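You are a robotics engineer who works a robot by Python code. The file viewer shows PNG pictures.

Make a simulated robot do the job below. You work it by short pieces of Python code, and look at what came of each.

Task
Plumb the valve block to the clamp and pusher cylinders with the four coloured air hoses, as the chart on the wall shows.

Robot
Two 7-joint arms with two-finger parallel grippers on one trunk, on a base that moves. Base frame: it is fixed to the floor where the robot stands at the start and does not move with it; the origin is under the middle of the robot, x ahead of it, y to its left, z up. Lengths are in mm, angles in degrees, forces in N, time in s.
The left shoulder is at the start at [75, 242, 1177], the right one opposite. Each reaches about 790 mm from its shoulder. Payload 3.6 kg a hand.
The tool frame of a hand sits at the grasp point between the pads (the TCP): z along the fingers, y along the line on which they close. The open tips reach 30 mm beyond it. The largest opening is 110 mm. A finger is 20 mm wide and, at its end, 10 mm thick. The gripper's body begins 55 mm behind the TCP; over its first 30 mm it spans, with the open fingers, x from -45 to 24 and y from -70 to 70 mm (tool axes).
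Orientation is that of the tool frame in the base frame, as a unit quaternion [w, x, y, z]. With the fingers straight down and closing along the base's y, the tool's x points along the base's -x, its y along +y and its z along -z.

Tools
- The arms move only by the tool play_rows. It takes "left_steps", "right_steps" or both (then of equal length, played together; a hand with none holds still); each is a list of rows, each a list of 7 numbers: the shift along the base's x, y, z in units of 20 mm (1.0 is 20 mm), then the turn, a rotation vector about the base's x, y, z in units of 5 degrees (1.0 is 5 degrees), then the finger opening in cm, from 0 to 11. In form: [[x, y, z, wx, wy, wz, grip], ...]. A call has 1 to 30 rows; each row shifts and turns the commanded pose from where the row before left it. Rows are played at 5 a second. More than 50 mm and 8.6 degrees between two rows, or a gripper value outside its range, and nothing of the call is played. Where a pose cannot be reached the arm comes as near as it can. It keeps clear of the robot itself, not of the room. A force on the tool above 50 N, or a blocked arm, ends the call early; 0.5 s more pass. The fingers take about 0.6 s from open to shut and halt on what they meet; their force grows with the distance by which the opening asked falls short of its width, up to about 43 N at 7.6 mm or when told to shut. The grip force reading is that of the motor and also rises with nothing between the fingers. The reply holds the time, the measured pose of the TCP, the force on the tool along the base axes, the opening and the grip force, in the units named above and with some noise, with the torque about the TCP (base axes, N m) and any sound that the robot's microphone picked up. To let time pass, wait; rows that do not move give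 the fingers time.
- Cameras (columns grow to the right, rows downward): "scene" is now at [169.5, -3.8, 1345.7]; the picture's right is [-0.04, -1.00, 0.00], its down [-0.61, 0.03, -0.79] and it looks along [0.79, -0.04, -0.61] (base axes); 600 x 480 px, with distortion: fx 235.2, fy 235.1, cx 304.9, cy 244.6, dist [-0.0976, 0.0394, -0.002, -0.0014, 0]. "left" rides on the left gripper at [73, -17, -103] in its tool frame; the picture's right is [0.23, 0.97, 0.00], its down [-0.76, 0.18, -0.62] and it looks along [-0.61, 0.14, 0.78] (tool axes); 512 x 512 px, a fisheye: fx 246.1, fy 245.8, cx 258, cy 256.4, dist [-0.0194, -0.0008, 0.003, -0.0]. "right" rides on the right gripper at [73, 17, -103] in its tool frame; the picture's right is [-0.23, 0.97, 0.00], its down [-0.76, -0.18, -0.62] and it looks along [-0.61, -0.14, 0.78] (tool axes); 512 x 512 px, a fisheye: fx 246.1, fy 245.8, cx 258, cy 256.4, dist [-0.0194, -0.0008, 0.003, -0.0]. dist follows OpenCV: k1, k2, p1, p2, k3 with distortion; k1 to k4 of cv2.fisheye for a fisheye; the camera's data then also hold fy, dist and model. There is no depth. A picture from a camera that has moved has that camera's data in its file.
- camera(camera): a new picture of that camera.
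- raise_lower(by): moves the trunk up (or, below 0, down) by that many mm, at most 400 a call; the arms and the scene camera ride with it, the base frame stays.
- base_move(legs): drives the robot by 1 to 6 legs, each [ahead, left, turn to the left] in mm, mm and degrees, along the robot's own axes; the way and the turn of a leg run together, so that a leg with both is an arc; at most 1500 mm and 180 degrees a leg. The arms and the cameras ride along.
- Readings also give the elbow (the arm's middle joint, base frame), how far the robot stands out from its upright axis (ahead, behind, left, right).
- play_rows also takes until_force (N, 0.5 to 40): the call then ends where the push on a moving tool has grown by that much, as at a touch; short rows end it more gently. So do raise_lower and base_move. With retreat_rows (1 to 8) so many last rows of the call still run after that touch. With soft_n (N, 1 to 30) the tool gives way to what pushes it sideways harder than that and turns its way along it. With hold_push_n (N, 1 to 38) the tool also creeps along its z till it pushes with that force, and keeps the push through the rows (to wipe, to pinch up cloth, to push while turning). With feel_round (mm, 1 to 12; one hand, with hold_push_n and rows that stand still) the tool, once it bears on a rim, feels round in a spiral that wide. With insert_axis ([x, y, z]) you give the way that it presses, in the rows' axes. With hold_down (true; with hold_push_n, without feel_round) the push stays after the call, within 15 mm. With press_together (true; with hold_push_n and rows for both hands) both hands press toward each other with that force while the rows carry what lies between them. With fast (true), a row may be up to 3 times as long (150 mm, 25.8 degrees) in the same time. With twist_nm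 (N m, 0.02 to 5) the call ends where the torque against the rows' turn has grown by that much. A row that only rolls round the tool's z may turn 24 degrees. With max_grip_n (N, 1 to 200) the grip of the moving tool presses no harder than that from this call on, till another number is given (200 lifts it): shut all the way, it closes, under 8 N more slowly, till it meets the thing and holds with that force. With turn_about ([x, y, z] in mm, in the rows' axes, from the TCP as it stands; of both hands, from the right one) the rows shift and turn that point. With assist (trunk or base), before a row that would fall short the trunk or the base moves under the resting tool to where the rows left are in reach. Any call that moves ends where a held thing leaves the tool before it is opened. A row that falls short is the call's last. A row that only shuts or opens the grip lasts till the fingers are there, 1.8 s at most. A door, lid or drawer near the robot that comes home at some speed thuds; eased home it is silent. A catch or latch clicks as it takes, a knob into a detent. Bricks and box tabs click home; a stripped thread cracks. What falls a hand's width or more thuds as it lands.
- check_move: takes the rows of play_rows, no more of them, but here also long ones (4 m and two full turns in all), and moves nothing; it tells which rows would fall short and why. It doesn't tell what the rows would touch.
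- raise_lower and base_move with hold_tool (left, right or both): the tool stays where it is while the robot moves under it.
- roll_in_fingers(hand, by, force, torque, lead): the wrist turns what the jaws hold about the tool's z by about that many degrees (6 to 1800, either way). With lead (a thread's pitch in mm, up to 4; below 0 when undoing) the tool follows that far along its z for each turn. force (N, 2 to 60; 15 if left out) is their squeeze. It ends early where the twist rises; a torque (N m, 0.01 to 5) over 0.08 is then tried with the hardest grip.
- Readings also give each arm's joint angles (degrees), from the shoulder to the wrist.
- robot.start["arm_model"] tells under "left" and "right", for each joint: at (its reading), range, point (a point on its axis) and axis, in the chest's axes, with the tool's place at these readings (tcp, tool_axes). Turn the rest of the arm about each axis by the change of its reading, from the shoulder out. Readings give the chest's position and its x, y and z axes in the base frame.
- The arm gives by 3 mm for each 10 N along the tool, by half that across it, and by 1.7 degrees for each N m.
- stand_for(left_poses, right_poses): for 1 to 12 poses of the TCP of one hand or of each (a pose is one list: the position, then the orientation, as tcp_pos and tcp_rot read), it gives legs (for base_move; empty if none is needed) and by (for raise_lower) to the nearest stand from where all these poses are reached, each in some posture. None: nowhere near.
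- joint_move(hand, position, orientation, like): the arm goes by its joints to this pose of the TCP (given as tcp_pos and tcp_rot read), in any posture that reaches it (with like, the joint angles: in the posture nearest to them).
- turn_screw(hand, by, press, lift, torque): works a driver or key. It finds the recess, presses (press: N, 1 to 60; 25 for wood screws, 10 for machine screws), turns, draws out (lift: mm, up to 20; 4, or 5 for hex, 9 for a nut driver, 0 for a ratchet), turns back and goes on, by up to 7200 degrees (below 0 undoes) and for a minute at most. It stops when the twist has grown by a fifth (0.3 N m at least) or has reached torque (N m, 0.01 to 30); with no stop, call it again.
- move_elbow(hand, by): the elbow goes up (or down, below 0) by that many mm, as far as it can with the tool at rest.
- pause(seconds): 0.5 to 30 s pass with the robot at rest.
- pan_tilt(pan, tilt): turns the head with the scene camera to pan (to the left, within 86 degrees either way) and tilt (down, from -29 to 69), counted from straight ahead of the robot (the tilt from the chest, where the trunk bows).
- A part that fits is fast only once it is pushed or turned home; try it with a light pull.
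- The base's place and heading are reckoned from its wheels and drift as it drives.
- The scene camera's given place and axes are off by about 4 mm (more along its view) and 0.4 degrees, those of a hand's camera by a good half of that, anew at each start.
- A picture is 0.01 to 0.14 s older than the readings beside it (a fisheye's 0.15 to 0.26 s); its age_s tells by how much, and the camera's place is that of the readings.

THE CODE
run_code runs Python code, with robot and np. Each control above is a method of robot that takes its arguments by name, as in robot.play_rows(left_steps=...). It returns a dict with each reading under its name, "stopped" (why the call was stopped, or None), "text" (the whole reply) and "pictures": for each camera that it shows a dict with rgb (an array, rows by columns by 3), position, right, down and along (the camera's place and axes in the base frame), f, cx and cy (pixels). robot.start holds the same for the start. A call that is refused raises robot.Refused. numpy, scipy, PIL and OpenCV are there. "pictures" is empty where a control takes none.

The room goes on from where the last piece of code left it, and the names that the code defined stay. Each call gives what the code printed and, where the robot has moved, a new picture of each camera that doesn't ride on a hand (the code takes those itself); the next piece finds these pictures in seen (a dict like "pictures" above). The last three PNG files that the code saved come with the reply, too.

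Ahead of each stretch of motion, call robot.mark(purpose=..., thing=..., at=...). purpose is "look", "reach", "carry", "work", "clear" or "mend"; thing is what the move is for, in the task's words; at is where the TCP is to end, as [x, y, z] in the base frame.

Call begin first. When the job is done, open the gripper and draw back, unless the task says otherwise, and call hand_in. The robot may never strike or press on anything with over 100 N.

Request:
begin()

```text
The code runs in /workdir/runs/start0.
time: 0.0
left_tcp_pos: [424.7, 228.5, 1185.2]
left_tcp_rot: [0.0, -0.001, 1.0, 0.0]
left_force: [0.9, -0.1, 0.3]
left_ft_torque: [-0.01, -0.02, 0.02]
left_grip_width: 110.0
left_grip_force: 0.0
left_joint angles: [132.8, 49.1, -95.8, 107.8, 162.8, -127.5, 106.0]
left_elbow: [263.2, 459.2, 1300.3]
right_tcp_pos: [434.9, -118.7, 1149.5]
right_tcp_rot: [-0.001, 0.0, 1.0, 0.0]
right_force: [0.1, 0.4, -0.5]
right_ft_torque: [-0.01, 0.0, 0.0]
right_grip_width: 109.8
right_grip_force: 0.1
right_joint angles: [130.2, 31.9, -98.7, 104.7, -98.7, 111.6, -145.2]
right_elbow: [312.6, -382.6, 1319.4]
trunk travel left (down, up): [-293.0, 470.0]
robot x, y, heading: [-1.0, 1.0, -0.3]
stands out: [492.0, 298.0, 525.0, 446.0]
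chest position: [55.7, -0.0, 1178.7]
chest axes: [[0.988, 0.0, -0.1544], [0.0, 1.0, -0.0001], [0.1544, 0.0001, 0.988]]
head pan, tilt: [-2.5, 37.7]
at 0 s; pictures: scene
```

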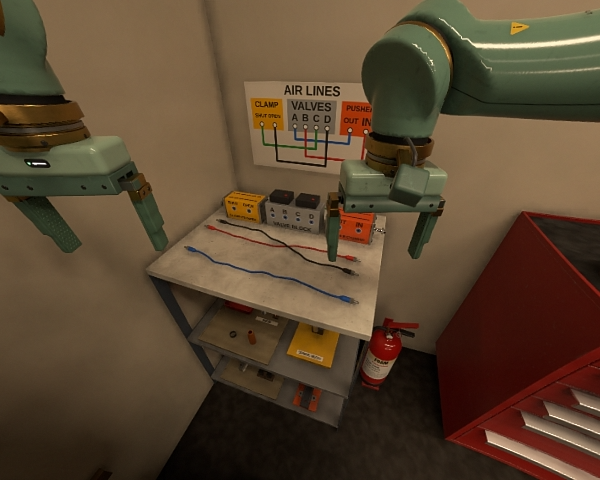

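```python
from PIL import Image
import cv2, json
print(robot.start.keys())
print(robot.start['arm_model'])
def save(p,name,scale=1,crop=None):
    im=Image.fromarray(p['rgb'])
    if crop: im=im.crop(crop)
    if scale!=1: im=im.resize((int(im.width*scale),int(im.height*scale)),Image.LANCZOS)
    im.save(name)
P={}
for c in ['scene','left','right']:
    r=robot.camera(camera=c)
    P[c]=r['pictures'][c]
    print({k:v for k,v in P[c].items() if k!='rgb'})
save(P['scene'],'s.png',4,(130,60,420,340))
save(P['left'],'l.png',2)
save(P['right'],'r.png',2)
```

```text
dict_keys(['stopped', 'text', 'time', 'left_tcp_pos', 'left_tcp_rot', 'left_force', 'left_ft_torque', 'left_grip_width', 'left_grip_force', 'left_joint angles', 'left_elbow', 'right_tcp_pos', 'right_tcp_rot', 'right_force', 'right_ft_torque', 'right_grip_width', 'right_grip_force', 'right_joint angles', 'right_elbow', 'trunk travel left (down, up)', 'robot x, y, heading', 'stands out', 'chest position', 'chest axes', 'head pan, tilt', 'pictures', 'arm_model'])
{'left': {'at': [132.76, 49.06, -95.83, 107.83, 162.83, -127.51, 106.0], 'range': [[-66.0, 170.0], [-23.0, 147.0], [-147.0, 147.0], [2.0, 144.0], [-164.0, 164.0], [-164.0, 164.0], [-172.0, 172.0]], 'point': [[19.3, 173.6, 0.2], [19.3, 241.6, 0.2], [64.3, 312.4, 41.9], [187.4, 458.3, 151.8], [247.2, 395.0, 193.7], [334.0, 228.1, 248.3], [342.5, 228.1, 194.0]], 'axis': [[0.0, -1.0, -0.0001], [-0.6794, 0.0, 0.7338], [-0.4808, -0.7554, -0.4452], [0.6195, 0.0666, -0.7822], [-0.4434, 0.8519, -0.2786], [-0.8999, 0.2382, 0.3653], [-0.1547, 0.0003, 0.988]], 'slides': [False, False, False, False, False, False, False], 'tcp': [363.4, 228.1, 60.6], 'tool_axes': [[-0.988, -0.0008, -0.1547], [-0.0008, 1.0, -0.0004], [0.1547, -0.0003, -0.988]]}, 'right': {'at': [130.19,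 31.91, -98.69, 104.74, -98.72, 111.59, -145.23], 'range': [[-66.0, 170.0], [-23.0, 147.0], [-147.0, 147.0], [2.0, 144.0], [-164.0, 164.0], [-164.0, 164.0], [-172.0, 172.0]], 'point': [[19.3, -173.7, 0.2], [19.3, -241.8, 0.2], [80.0, -291.3, 51.5], [236.0, -382.2, 177.7], [287.1, -303.8, 201.7], [348.8, -118.5, 216.5], [357.3, -118.5, 162.1]], 'axis': [[0.0, -1.0, -0.0001], [0.6457, 0.0, -0.7636], [0.6481, -0.5287, 0.5481], [-0.5773, 0.1283, 0.8064], [0.3154, 0.946, 0.0753], [-0.4111, 0.7112, -0.5703], [0.1541, 0.0, -0.9881]], 'slides': [False, False, False, False, False, False, False], 'tcp': [378.1, -118.5, 28.7], 'tool_axes': [[-0.9881, -0.0004, -0.1541], [-0.0004, 1.0, 0.0], [0.1541, 0.0, -0.9881]]}}
{'position': array([ 169.5,   -3.8, 1345.7]), 'right': array([-4.42e-02, -9.99e-01,  1.00e-04]), 'down': array([-0.6113,  0.027 , -0.7909]), 'along': array([ 0.7901, -0.035 , -0.6119]), 'f': 235.2, 'cx': 304.9, 'cy': 244.6, 'fy': 235.1, 'dist': array([-0.0976,  0.0394, -0.002 , -0.0014,  0.    ]), 'model': 'radial', 'age_s': 0.042}
{'position': array([ 352. ,  212.5, 1285.4]), 'right': array([-2.265e-01,  9.741e-01,  5.000e-04]), 'down': array([0.7618, 0.1769, 0.6233]), 'along': array([ 0.6069,  0.1415, -0.7821]), 'f': 246.1, 'cx': 258.0, 'cy': 256.4, 'fy': 245.8, 'dist': array([-0.0194, -0.0008,  0.003 , -0.    ]), 'model': 'fisheye', 'age_s': 0.186}
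{'position': array([ 361.9, -101.9, 1252.5]), 'right': array([2.281e-01, 9.736e-01, 6.000e-04]), 'down': array([ 0.7618, -0.1789,  0.6226]), 'along': array([ 0.6064, -0.1415, -0.7825]), 'f': 246.1, 'cx': 258.0, 'cy': 256.4, 'fy': 245.8, 'dist': array([-0.0194, -0.0008,  0.003 , -0.    ]), 'model': 'fisheye', 'age_s': 0.23}
at 0 s; pictures: s.png, l.png, r.png
```

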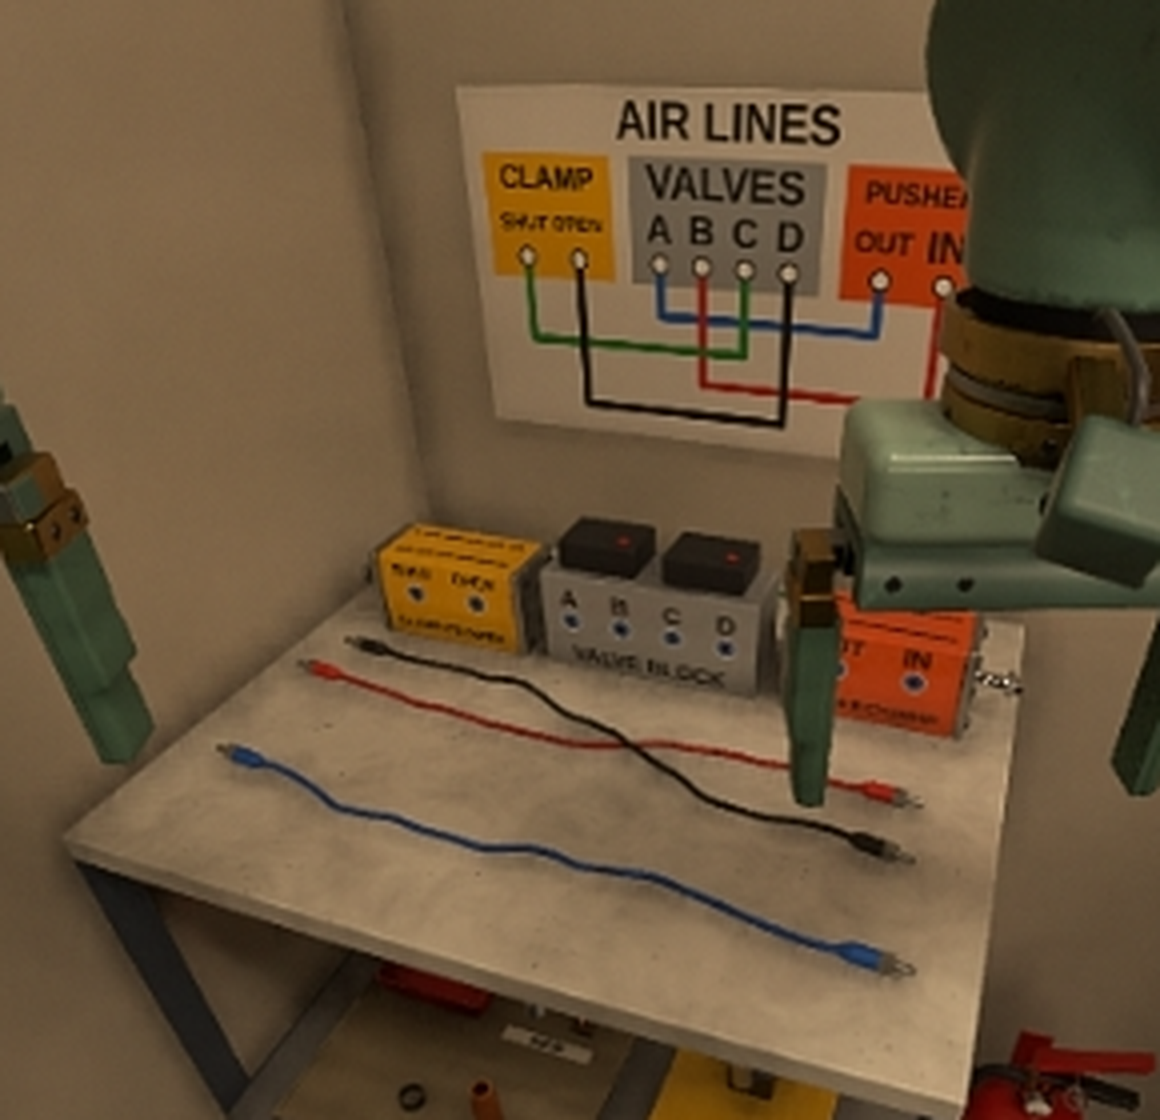

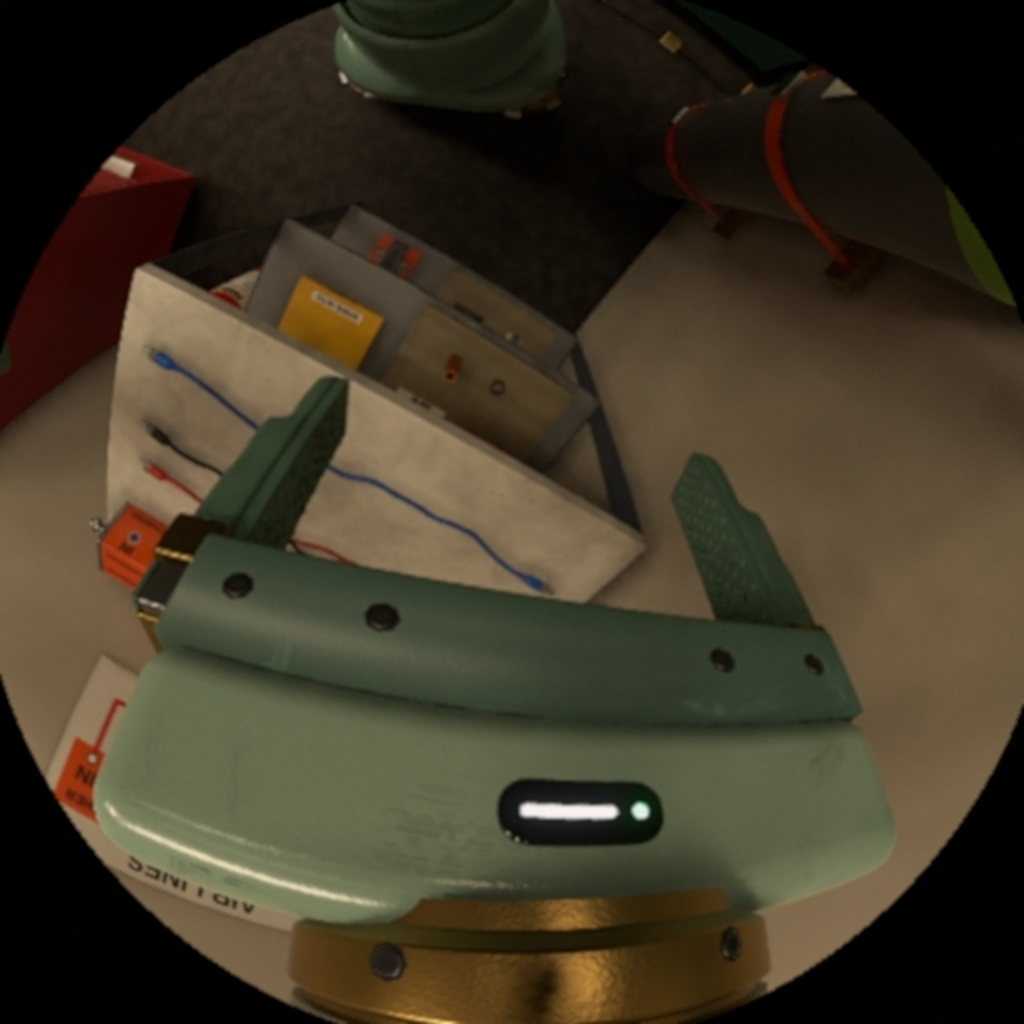

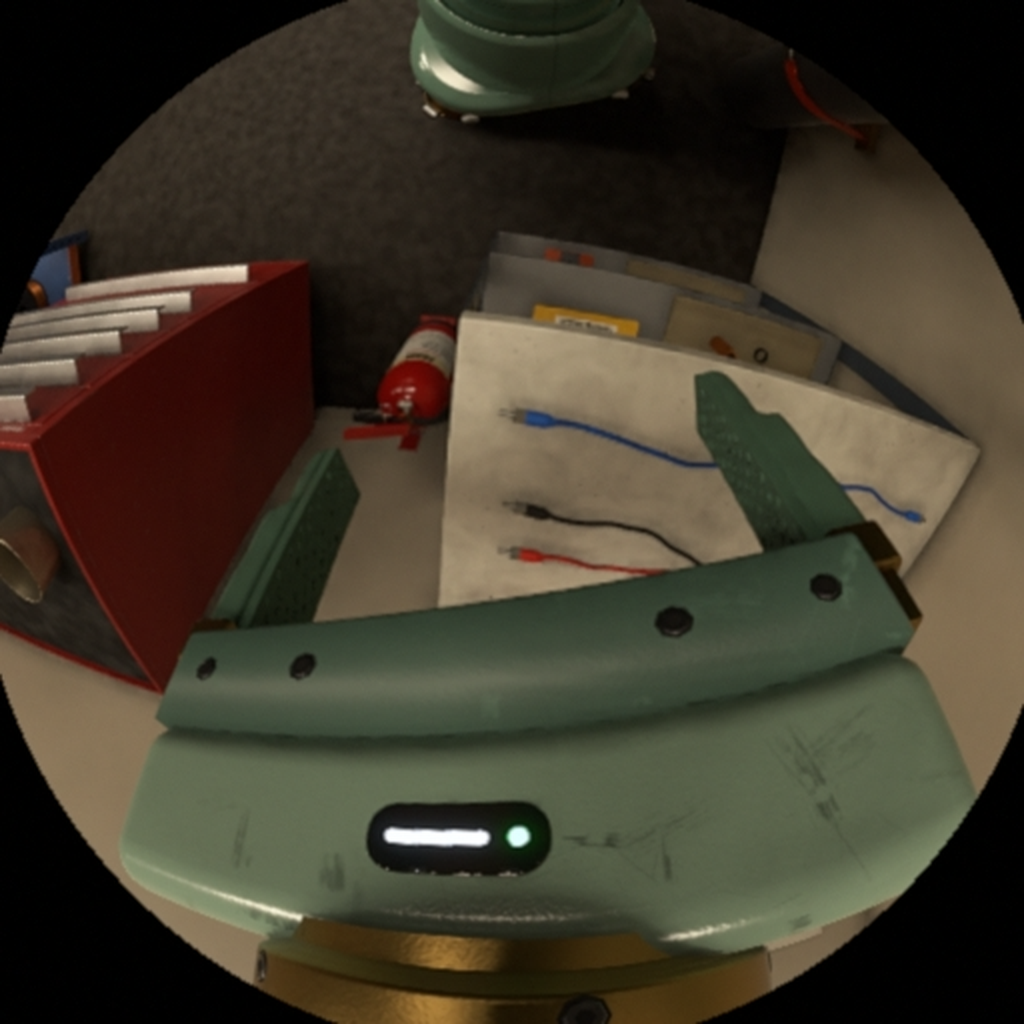

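```python
from scipy.spatial.transform import Rotation as Rot
def ray(p,uv):
    K=np.array([[p['f'],0,p['cx']],[0,p['fy'],p['cy']],[0,0,1]])
    pts=np.array(uv,float).reshape(-1,1,2)
    if p['model']=='fisheye':
        x=(pts[:,0,0]-p['cx'])/p['f']; y=(pts[:,0,1]-p['cy'])/p['fy']
        td=np.hypot(x,y); th=td.copy(); k=p['dist']
        for i in range(20):
            th=td/(1+k[0]*th**2+k[1]*th**4+k[2]*th**6+k[3]*th**8)
        s=np.sin(th)/np.maximum(td,1e-9)
        d=np.stack([x*s,y*s,np.cos(th)],1)
    else:
        n=cv2.undistortPointsIter(pts,K,np.array(p['dist']),None,None,(cv2.TERM_CRITERIA_COUNT|cv2.TERM_CRITERIA_EPS,100,1e-9))[:,0]
        d=np.c_[n,np.ones(len(n))]
    R=np.stack([p['right'],p['down'],p['along']],1)
    d=d@R.T; d/=np.linalg.norm(d,axis=1)[:,None]
    return d[0] if np.ndim(uv)==1 else d
def proj(p,X):
    X=np.array(X,float); one=X.ndim==1; X=X.reshape(-1,3)
    R=np.stack([p['right'],p['down'],p['along']],1)
    c=(X-p['position'])@R; k=p['dist']
    if p['model']=='fisheye':
        r=np.hypot(c[:,0],c[:,1]); th=np.arctan2(r,c[:,2])
        td=th*(1+k[0]*th**2+k[1]*th**4+k[2]*th**6+k[3]*th**8)
        x=c[:,0]/r*td; y=c[:,1]/r*td
    else:
        a=c[:,0]/c[:,2]; b=c[:,1]/c[:,2]; r2=a*a+b*b
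        q=1+k[0]*r2+k[1]*r2**2+k[4]*r2**3
        x=a*q+2*k[2]*a*b+k[3]*(r2+2*a*a); y=b*q+k[2]*(r2+2*b*b)+2*k[3]*a*b
    uv=np.stack([x*p['f']+p['cx'],y*p['fy']+p['cy']],1)
    return uv[0] if one else uv
def tri(obs):
    A=np.zeros((3,3));b=np.zeros(3)
    for p,uv in obs:
        d=ray(p,uv);M=np.eye(3)-np.outer(d,d);A+=M;b+=M@p['position']
    X=np.linalg.solve(A,b)
    return X,[np.round(proj(p,X)-uv,1) for p,uv in obs]
def onz(p,uv,z):
    d=ray(p,uv); 
    if d.ndim==1: return p['position']+d*(z-p['position'][2])/d[2]
    return p['position']+d*((z-p['position'][2])/d[:,2])[:,None]
np.set_printoptions(precision=1,suppress=True,linewidth=160)
S=lambda u,v:(130+(u+.5)/4-.5,60+(v+.5)/4-.5)
H=lambda u,v:((u+.5)/2-.5,(v+.5)/2-.5)
P0=dict(P)
print('FL corner',tri([(P['scene'],S(65,838)),(P['left'],H(644,546)),(P['right'],H(978,450))]))
print('FR corner',tri([(P['scene'],(371,336)),(P['left'],H(137,269)),(P['right'],H(461,316))]))
print('blue R',tri([(P['scene'],S(860,955)),(P['left'],H(164,360)),(P['right'],H(538,418))]))
print('blue L',tri([(P['scene'],S(246,757)),(P['left'],H(533,582)),(P['right'],H(913,516))]))
print('black R',tri([(P['scene'],S(866,843)),(P['left'],H(161,436)),(P['right'],H(536,512))]))
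print('red R',tri([(P['scene'],S(878,791)),(P['left'],H(156,470)),(P['right'],H(529,555))]))
print('IN',tri([(P['scene'],S(914,681)),(P['left'],H(134,538))]))
robot.mark(purpose='look',thing='green hose',at=[434.9,-118.7,1149.5])
r=robot.pan_tilt(pan=-60,tilt=30)
print(r['text'])
```

```text
FL corner (array([698.8, 456.1, 858.3]), [array([ 2.6, -0.7]), array([1.8, 0.6]), array([ 0.5, -1.4])])
FR corner (array([ 459.7, -173. ,  845.5]), [array([ 0.1, -0.9]), array([ 0.6, -0.8]), array([-0.3, -0.1])])
blue R (array([ 561.7, -127.7,  861.5]), [array([ 0.8, -0.5]), array([0.3, 0.3]), array([ 0.7, -1.1])])
blue L (array([774.1, 334.8, 873.2]), [array([ 2.2, -0.3]), array([1.3, 1. ]), array([ 0.8, -1.4])])
black R (array([ 664.3, -150.5,  862. ]), [array([ 0.9, -0.1]), array([-0. ,  0.9]), array([ 0.9, -1.3])])
red R (array([ 716.1, -168.9,  866.5]), [array([0.8, 0.1]), array([-0.2,  1.3]), array([ 0.9, -1.5])])
IN (array([ 803.8, -208.4,  908. ]), [array([-0.1,  0.5]), array([-0.3,  0.5])])
time: 1.7
left_tcp_pos: [424.6, 228.7, 1185.4]
left_tcp_rot: [0.0, -0.001, 1.0, 0.0]
left_force: [0.5, -0.4, 0.3]
left_ft_torque: [0.0, 0.01, -0.02]
left_grip_width: 110.0
left_grip_force: 0.0
left_joint angles: [132.8, 49.1, -95.9, 107.8, 162.9, -127.6, 106.0]
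left_elbow: [263.5, 456.7, 1302.8]
right_tcp_pos: [435.1, -118.5, 1149.6]
right_tcp_rot: [-0.001, 0.0, 1.0, 0.0]
right_force: [0.4, 0.5, -0.1]
right_ft_torque: [0.02, -0.02, -0.01]
right_grip_width: 109.8
right_grip_force: 0.1
right_joint angles: [130.2, 31.9, -98.7, 104.6, -98.7, 111.6, -145.3]
right_elbow: [312.6, -382.6, 1319.4]
trunk travel left (down, up): [-293.0, 470.0]
robot x, y, heading: [-1.0, 1.0, -0.3]
stands out: [493.0, 298.0, 525.0, 446.0]
chest position: [55.7, -0.0, 1178.7]
chest axes: [[0.988, 0.0, -0.1544], [0.0, 1.0, 0.0], [0.1544, 0.0, 0.988]]
head pan, tilt: [-60.0, 30.0]
at 2 s; pictures: scene
```

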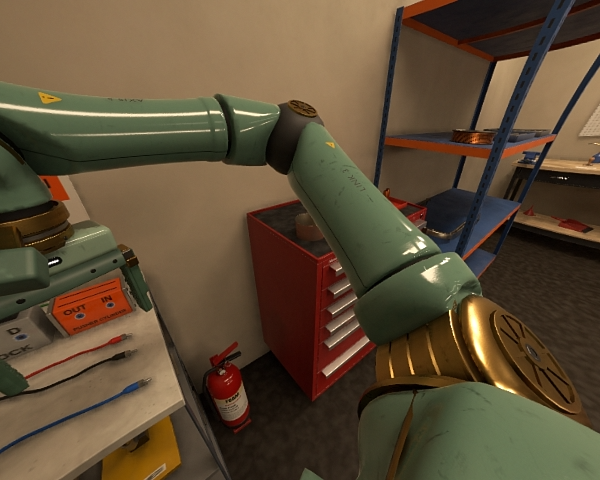

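```python
PR=seen['scene']
save(PR,'a.png',5,(370,100,600,290))
save(PR,'b.png',5,(0,240,220,480))
r=robot.pan_tilt(pan=70,tilt=30)
```

```text
at 4 s; pictures: scene, a.png, b.png
```

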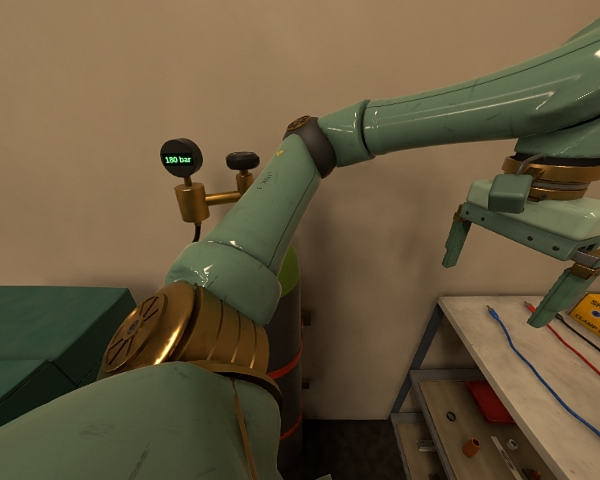

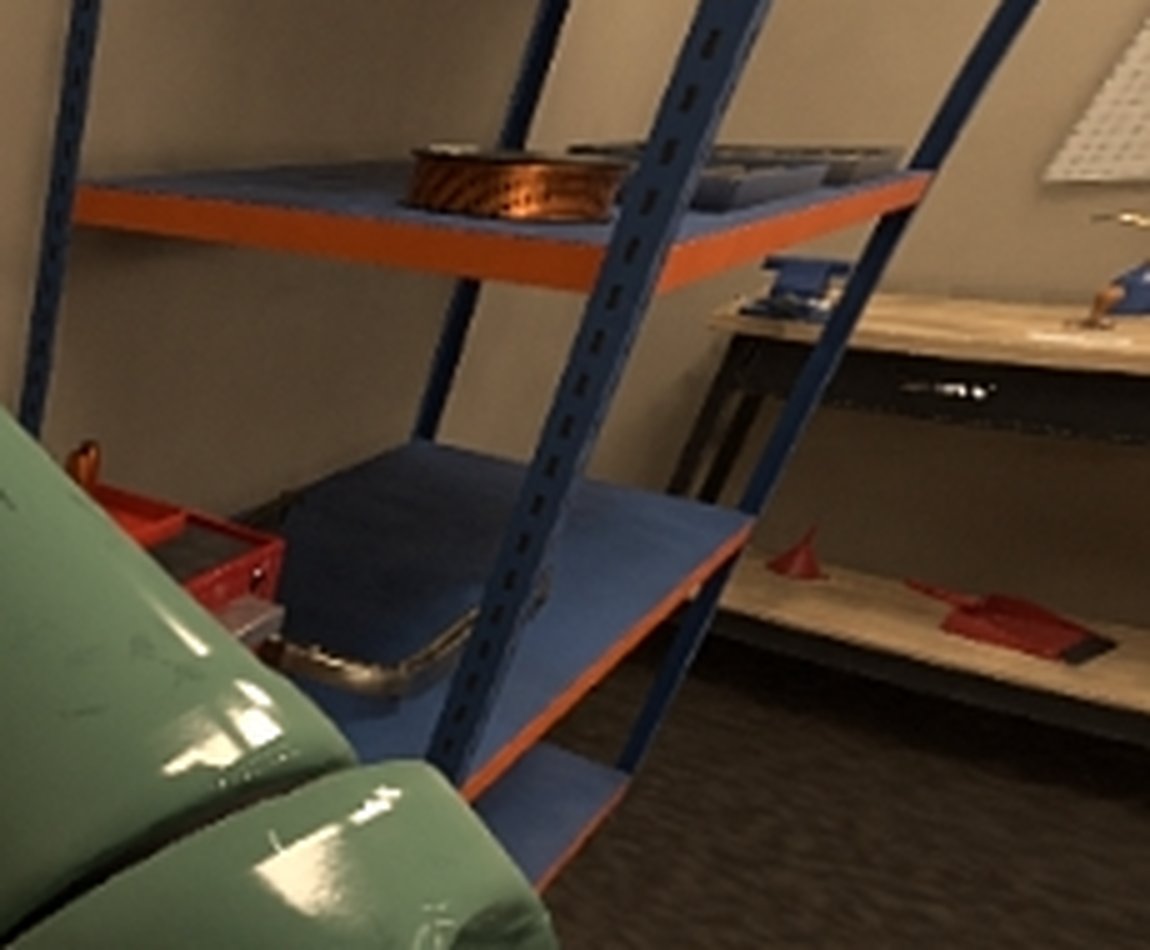

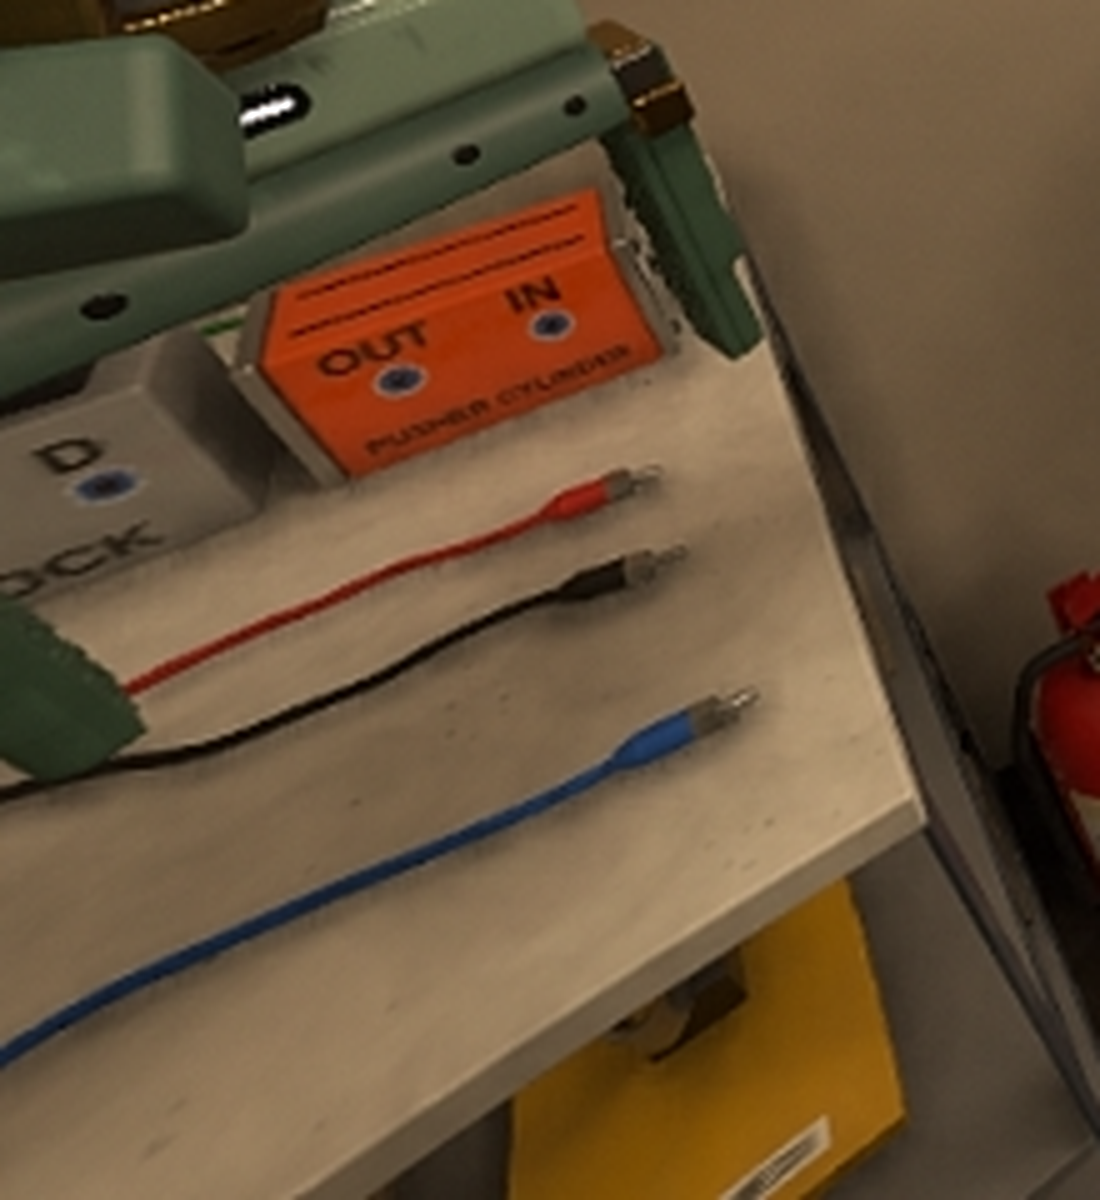

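```python
PL=seen['scene']
r=robot.pan_tilt(pan=5,tilt=28)
P1=robot.camera(camera='scene')['pictures']['scene']
save(P1,'a.png',4,(160,90,460,390))
save(PL,'b.png',3,(140,120,600,480))
z=855
for n,uv in dict(FL=S(65,838),FR=(371,336),BR=S(1023,623),clampL=S(388,632),clampR=S(524,653),vL=S(548,656),vR=S(756,694),pR=S(953,736)).items():
    print(n,onz(P0['scene'],uv,z))
print('floor wall',onz(PL,[(303,419),(388,418)],0))
print('floor wall hand',onz(P0['left'],[H(580,330),H(688,203)],0),onz(P0['right'],[H(752,283),H(787,130),H(318,406),H(350,408)],0))
print('base',onz(P0['right'],[H(440,115),H(470,118),H(620,95)],50))
```

```text
FL [699.3 466.2 855. ]
FR [ 451.9 -169.   855. ]
BR [ 984.9 -372.4  855. ]
clampL [995.1 276.8 855. ]
clampR [948.4 133.9 855. ]
vL [941.9 110.  855. ]
vR [869.1 -84.8 855. ]
pR [ 798.8 -249.5  855. ]
floor wall [[293.  605.8   0. ]
 [706.9 452.8   0. ]]
floor wall hand [[696.  468.5   0. ]
 [265.3 641.4   0. ]] [[ 705.1  469.7    0. ]
 [ 271.3  629.4    0. ]
 [ 802.5 -807.8    0. ]
 [ 838.2 -712.1    0. ]]
base [[ 140.4 -225.6   50. ]
 [ 168.2 -162.5   50. ]
 [ 174.7  181.9   50. ]]
at 6 s; pictures: scene, a.png, b.png
```

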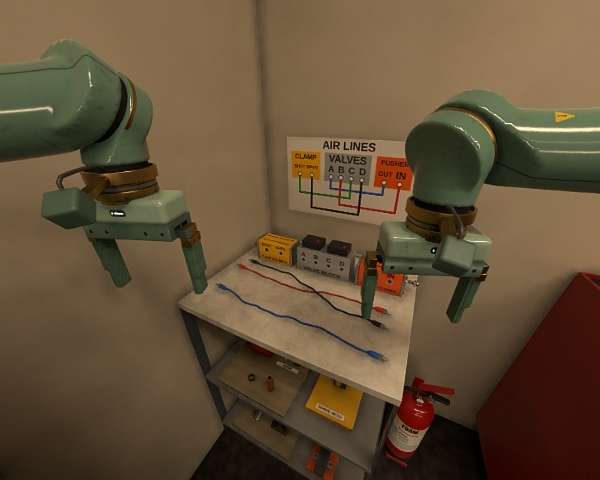

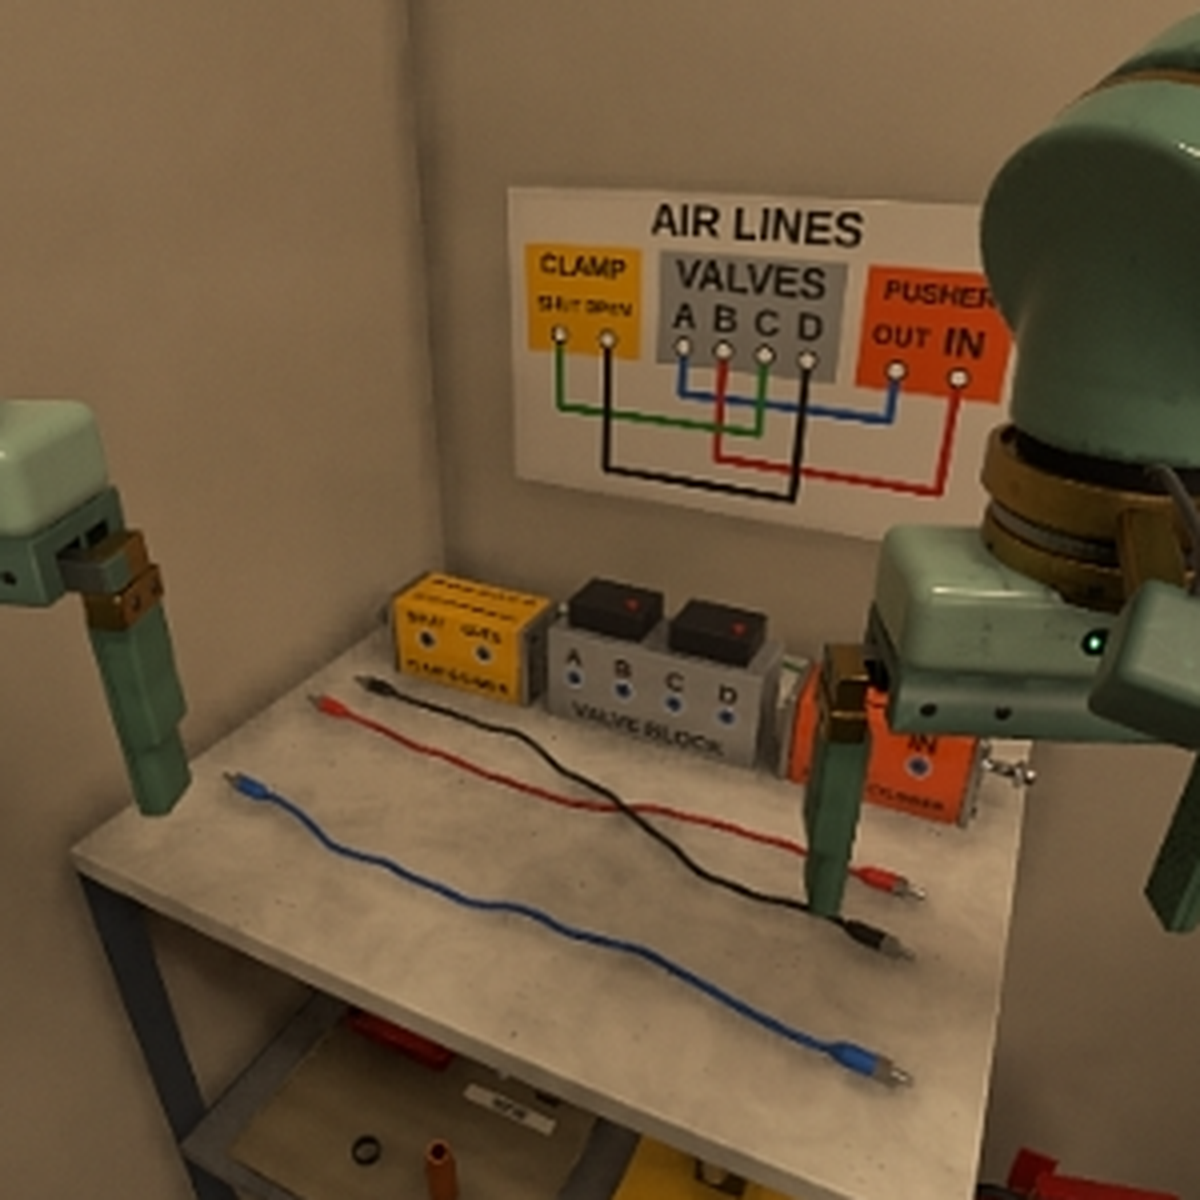

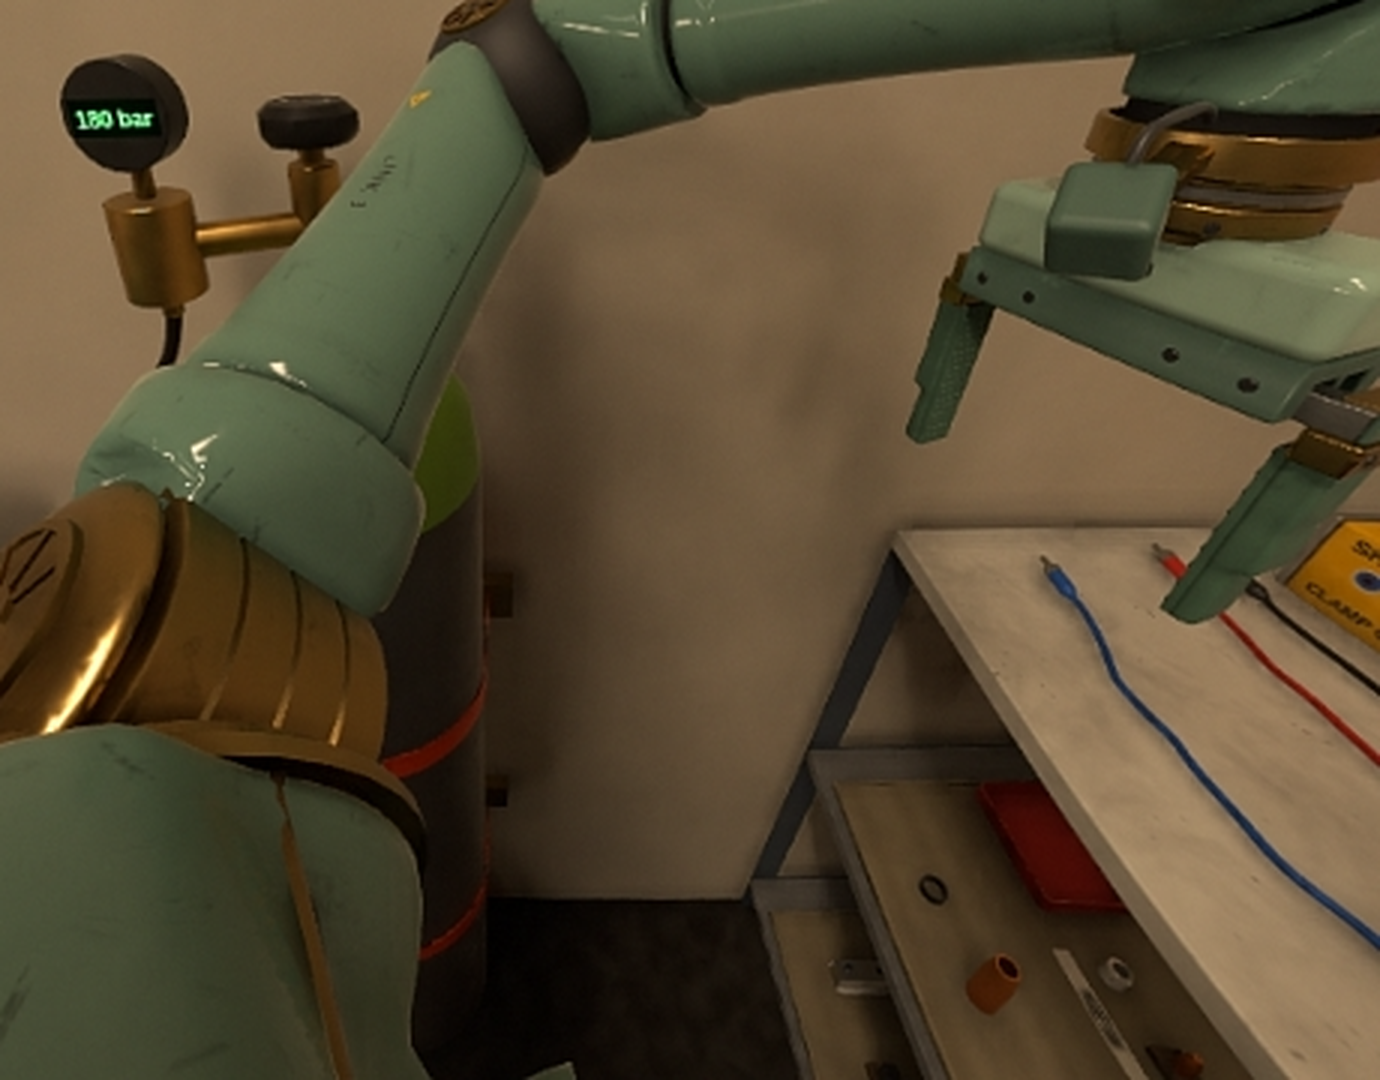

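```python
from scipy.optimize import least_squares
AM=robot.start['arm_model']
def fk(hand,q):
    m=AM[hand]; R=np.eye(3); t=np.zeros(3); pts=[]
    for i in range(7):
        a=np.array(m['axis'][i]); a/=np.linalg.norm(a); p=np.array(m['point'][i])
        pts.append(R@p+t)
        Ri=Rot.from_rotvec(a*np.radians(q[i]-m['at'][i])).as_matrix()
        t=R@(p-Ri@p)+t; R=R@Ri
    return R@np.array(m['tcp'])+t, R@np.array(m['tool_axes']).T, np.array(pts)
def Rz(a): return Rot.from_euler('z',a,degrees=True).as_matrix()
def Ry(a): return Rot.from_euler('y',a,degrees=True).as_matrix()
def Rx(a): return Rot.from_euler('x',a,degrees=True).as_matrix()
RD=np.diag([-1.,1,-1])
def Rtool(yaw,tilt=20,roll=0): return Rz(yaw)@Rx(roll)@Ry(-tilt)@RD
def quat(R):
    q=Rot.from_matrix(R).as_quat(); return [q[3],q[0],q[1],q[2]]
def mat(q): return Rot.from_quat([q[1],q[2],q[3],q[0]]).as_matrix()
def swivel(hand,pts,Rc):
    s,e,w=[Rc@pts[i] for i in (1,3,5)]
    n=(w-s)/np.linalg.norm(w-s); o=np.cross([0,0,1],n)*(1 if hand=='left' else -1); o/=np.linalg.norm(o)
    up=np.array([0,0,1])-n*n[2]; up/=np.linalg.norm(up)
    return np.degrees(np.arctan2((e-s)@up,(e-s)@o))
def ik(hand,pos,R,ch,Rc,q0,sw):
    p=Rc.T@(pos-ch); Rr=Rc.T@R
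    def f(q):
        t,Rq,pts=fk(hand,q)
        return np.r_[t-p,200*Rot.from_matrix(Rq@Rr.T).as_rotvec(),swivel(hand,pts,Rc)-sw,0.002*(q-q0)]
    s=least_squares(f,np.array(q0,float),method='lm')
    return s.x,np.linalg.norm(s.fun[:6]),fk(hand,s.x)[2]@Rc.T+ch
def chest(u,v,h,bow):
    Rc=Rz(h)@Ry(bow); return np.array([u,v,822])+Rc@[0,0,361],Rc
T={'left':dict(blue=(118,590,863,90),red=(255,590,863,90),black=(312,590,863,90),green=(500,590,863,90),SHUT=(335,568,910,0),OPEN=(335,500,910,0),A=(335,405,910,0),B=(335,357,910,0)),
 'right':dict(blue=(88,78,863,-90),red=(247,94,863,-90),black=(191,93,863,-90),green=(500,90,863,-90),C=(335,308,910,0),D=(335,260,910,0),OUT=(335,158,910,0),IN=(335,90,910,0))}
def study(u,v,h,bow,sw):
    ch,Rc=chest(u,v,h,bow); print('stand',u,v,h,bow,sw)
    for hand in T:
        for n,(a,b,c,y) in T[hand].items():
            R=Rtool(y); q,e,pts=ik(hand,np.array([a,b,c])-R[:,2]*26,R,ch,Rc,np.array(AM[hand]['at']),sw)
            print(hand,n,q.round(),round(e),'elbow',pts[3].round(),'d',round(np.linalg.norm(pts[5]-pts[1])))
study(-340,80,5,25,20)
print(robot.check_move(left_steps=[[8,-2,-10,0,0,0,4]])['text'])
O=np.array([452,-169,0.]); HB=-21.0
def B2W(p): return O+Rz(HB)@np.array(p,float)
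def pose(a,b,c,y):
    R=Rtool(y+HB); return list(B2W([a,b,c])-R[:,2]*26)+quat(R)
print(robot.stand_for(left_poses=[pose(*t) for t in T['left'].values()],right_poses=[pose(*t) for t in T['right'].values()])['text'])
```

```text
stand -340 80 5 25 20
left blue [ 149.   74. -144.  116.  100.  -94.  157.] 0 elbow [-119.  638. 1180.] d 366
left red [ 124.   54. -119.   83.  107.  -93.  145.] 0 elbow [  -8.  589. 1161.] d 488
left black [ 119.   43. -114.   64.  110.  -93.  136.] 0 elbow [  36.  551. 1147.] d 540
left green [105.   5.  62.  11. -56. -74.  93.] 86 elbow [ 108.  417. 1101.] d 603
left SHUT [ 131.   55. -121.   76.  117.  -65.   31.] 0 elbow [ -19.  594. 1181.] d 510
left OPEN [ 132.   52. -121.   85.  111.  -65.   45.] 0 elbow [  -6.  583. 1188.] d 482
left A [ 131.   44. -118.   92.  105.  -68.   63.] 0 elbow [  27.  555. 1193.] d 459
left B [ 129.   39. -116.   93.  104.  -70.   71.] 0 elbow [  46.  533. 1194.] d 454
right blue [ 124.    3. -112.  111. -115.  104.  -13.] 0 elbow [ 159. -106. 1177.] d 388
right red [ 120.    0. -111.   75. -120.  110.  -48.] 0 elbow [ 159.  -93. 1156.] d 511
right black [ 121.    2. -111.   89. -118.  108.  -35.] 0 elbow [ 160. -103. 1165.] d 468
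right green [ 110.  -15. -108.   11. -120.   90.  -85.] 88 elbow [ 132.  -13. 1106.] d 603
right C [ 113.  -38. -108.   11. -115.   86. -149.] 7 elbow [  61.   86. 1126.] d 603
right D [ 120.  -20. -108.   44. -117.   86. -134.] 0 elbow [ 122.   10. 1156.] d 578
right OUT [ 124.    2. -109.   75. -121.   84. -124.] 0 elbow [ 159. -104. 1181.] d 512
right IN [ 126.   14. -110.   87. -122.   82. -122.] 0 elbow [ 159. -170. 1190.] d 474
every row is in reach
legs: None
by: None
at 6 s; pictures: scene
```

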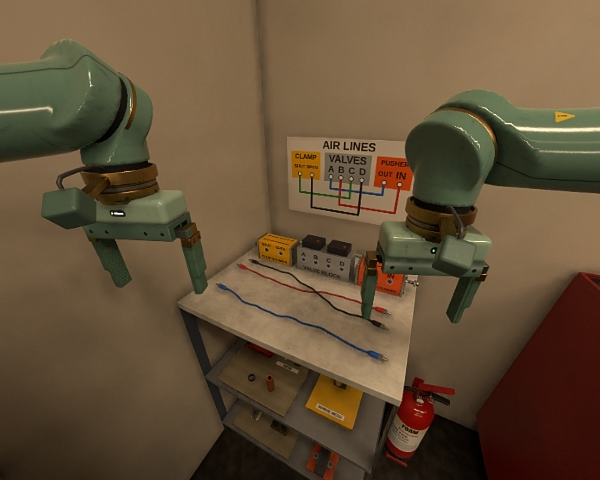

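```python
def bright(p,name,scale,crop,g=0.6):
    a=(255*(p['rgb']/255.)**g).astype(np.uint8); save({'rgb':a},name,scale,crop)
bright(P0['right'],'a.png',6,(190,0,350,90))
bright(P0['left'],'b.png',6,(150,0,310,90))
for z in (20,100,200):
  print(z,onz(P0['right'],[H(412,60),H(420,90),H(470,113),H(540,108),H(600,97),H(640,75),H(654,40)],z)[:,:2].round().tolist())
  print(z,onz(P0['left'],[H(336,45),H(350,85),H(400,102),H(450,107),H(510,110),H(550,88),H(566,50)],z)[:,:2].round().tolist())
study(-290,110,0,20,25)
```

```text
20 [[-35.0, -255.0], [54.0, -257.0], [150.0, -161.0], [176.0, -2.0], [170.0, 141.0], [120.0, 249.0], [23.0, 306.0]]
20 [[20.0, -312.0], [137.0, -249.0], [177.0, -112.0], [177.0, 12.0], [159.0, 152.0], [77.0, 229.0], [-39.0, 241.0]]
100 [[-9.0, -245.0], [74.0, -247.0], [164.0, -157.0], [188.0, -9.0], [182.0, 125.0], [136.0, 226.0], [45.0, 279.0]]
100 [[41.0, -279.0], [150.0, -220.0], [188.0, -91.0], [188.0, 24.0], [171.0, 156.0], [94.0, 228.0], [-15.0, 239.0]]
200 [[23.0, -232.0], [99.0, -234.0], [181.0, -152.0], [203.0, -17.0], [198.0, 105.0], [155.0, 198.0], [73.0, 246.0]]
200 [[67.0, -238.0], [167.0, -184.0], [202.0, -66.0], [202.0, 40.0], [186.0, 161.0], [116.0, 227.0], [16.0, 237.0]]
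stand -290 110 0 20 25
left blue [ -4. 103.  -2. 126.  95. -89. 162.] 0 elbow [ -93.  656. 1207.] d 325
left red [ 129.   62. -133.   96.  105.  -88.  152.] 0 elbow [  14.  617. 1191.] d 445
left black [ 121.   54. -125.   80.  109.  -89.  145.] 0 elbow [  55.  588. 1179.] d 497
left green [ 98.  10.  58.  11. -49. -81.  96.] 53 elbow [ 152.  430. 1109.] d 603
left SHUT [ 140.   64. -140.   90.  111.  -58.   37.] 0 elbow [  -5.  624. 1213.] d 465
left OPEN [ 138.   60. -137.   98.  105.  -59.   53.] 0 elbow [  16.  611. 1219.] d 438
left A [ 133.   50. -130.  104.   99.  -63.   73.] 0 elbow [  57.  578. 1224.] d 415
left B [ 131.   45. -126.  105.   98.  -65.   81.] 0 elbow [  81.  554. 1225.] d 412
right blue [ 121.   -2. -116.  113. -111.   96.   -9.] 0 elbow [ 159.  -94. 1202.] d 380
right red [ 116.   -4. -116.   78. -114.  104.  -44.] 0 elbow [ 161.  -85. 1177.] d 504
right black [ 118.   -2. -116.   92. -113.  101.  -32.] 0 elbow [ 161.  -94. 1188.] d 461
right green [ 104.  -19. -114.   11. -114.   88.  -84.] 84 elbow [ 135.   -4. 1113.] d 603
right C [ 109.  -40. -116.   16. -107.   85. -146.] 0 elbow [  72.   90. 1138.] d 602
right D [ 116.  -22. -112.   50. -112.   82. -129.] 0 elbow [ 131.    9. 1175.] d 568
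right OUT [ 121.   -1. -113.   78. -117.   78. -120.] 0 elbow [ 159.  -98. 1202.] d 503
right IN [ 123.   10. -115.   89. -119.   76. -119.] 0 elbow [ 158. -162. 1213.] d 468
at 6 s; pictures: a.png, b.png
```

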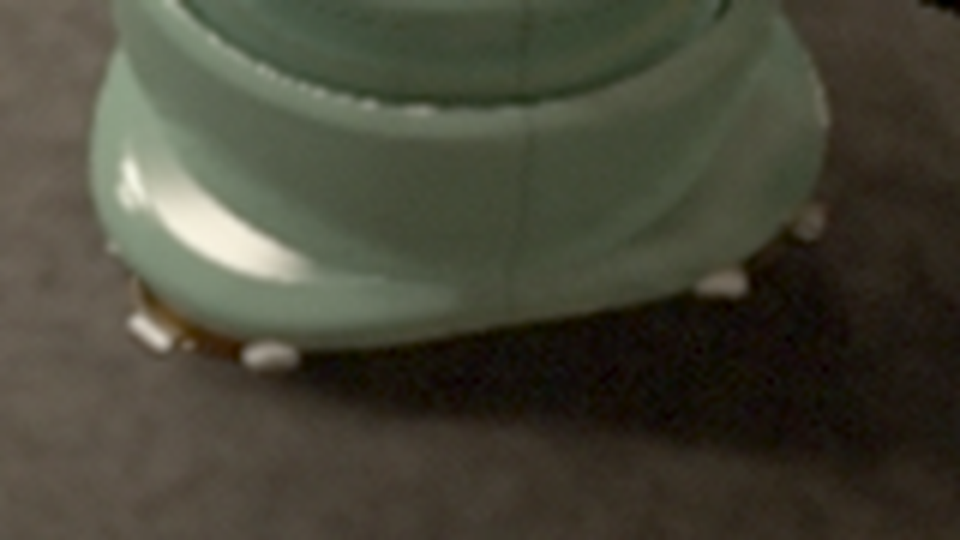

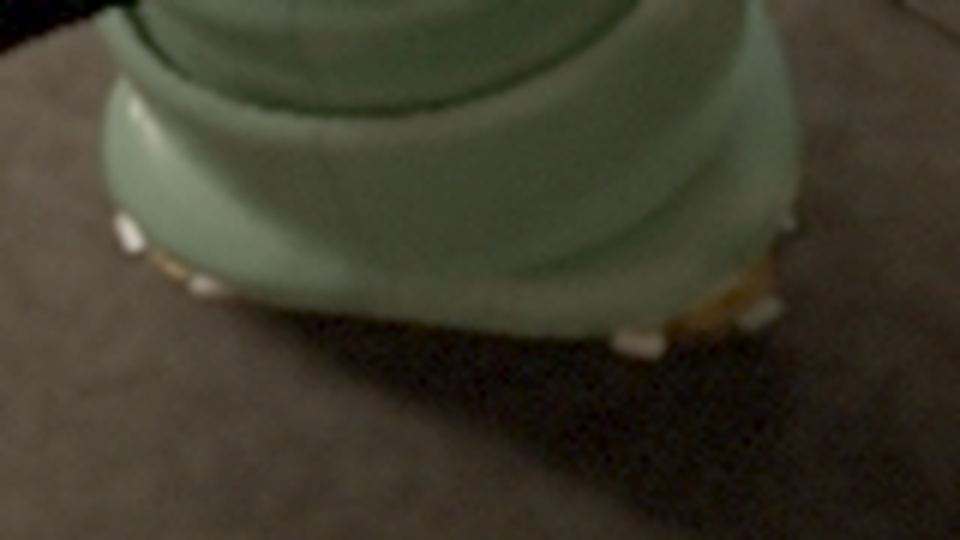

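```python
tgt=B2W([-280,90,0]); th=-16.7
d=Rz(-th/2)@(tgt-np.array([-1,1,0]))
robot.mark(purpose='reach',thing='air hoses on the bench',at=list(tgt+Rz(-17)@np.array([435,-119,1150.])))
r=robot.base_move(legs=[[float(d[0]),float(d[1]),th]])
print(tgt); print(r['text'])
r=robot.pan_tilt(pan=20,tilt=35)
def snap(cs=('scene','left','right')):
    out={}
    for c in cs:
        r=robot.camera(camera=c); out[c]=r['pictures'][c]
    return out
print(robot.camera(camera='scene').keys())
P2=snap()
save(P2['scene'],'s.png',2);save(P2['left'],'l.png',2);save(P2['right'],'r.png',2)
```

```text
[222.9  15.4   0. ]
time: 9.6
left_tcp_pos: [696.1, 106.2, 1182.2]
left_tcp_rot: [-0.001, 0.149, 0.989, 0.0]
left_force: [-0.1, -0.4, 0.4]
left_ft_torque: [-0.07, 0.04, -0.01]
left_grip_width: 110.0
left_grip_force: 0.2
left_joint angles: [132.8, 49.1, -95.9, 107.8, 162.9, -127.6, 106.0]
left_elbow: [609.7, 372.5, 1298.5]
right_tcp_pos: [602.5, -228.2, 1149.5]
right_tcp_rot: [0.0, 0.149, 0.989, 0.0]
right_force: [0.1, -0.2, -0.1]
right_ft_torque: [-0.01, 0.01, -0.01]
right_grip_width: 109.8
right_grip_force: 0.1
right_joint angles: [130.2, 31.9, -98.7, 104.6, -98.7, 111.6, -145.3]
right_elbow: [411.1, -445.4, 1318.8]
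trunk travel left (down, up): [-293.0, 470.0]
robot x, y, heading: [221.2, 14.4, -17.5]
stands out: [492.0, 316.0, 526.0, 445.0]
chest position: [276.6, -3.1, 1179.4]
chest axes: [[0.9437, -0.2928, -0.1543], [0.2963, 0.9551, -0.0002], [0.1474, -0.0455, 0.988]]
head pan, tilt: [5.1, 27.9]
dict_keys(['stopped', 'text', 'taken', 'pictures'])
at 11 s; pictures: scene, s.png, l.png, r.png
```

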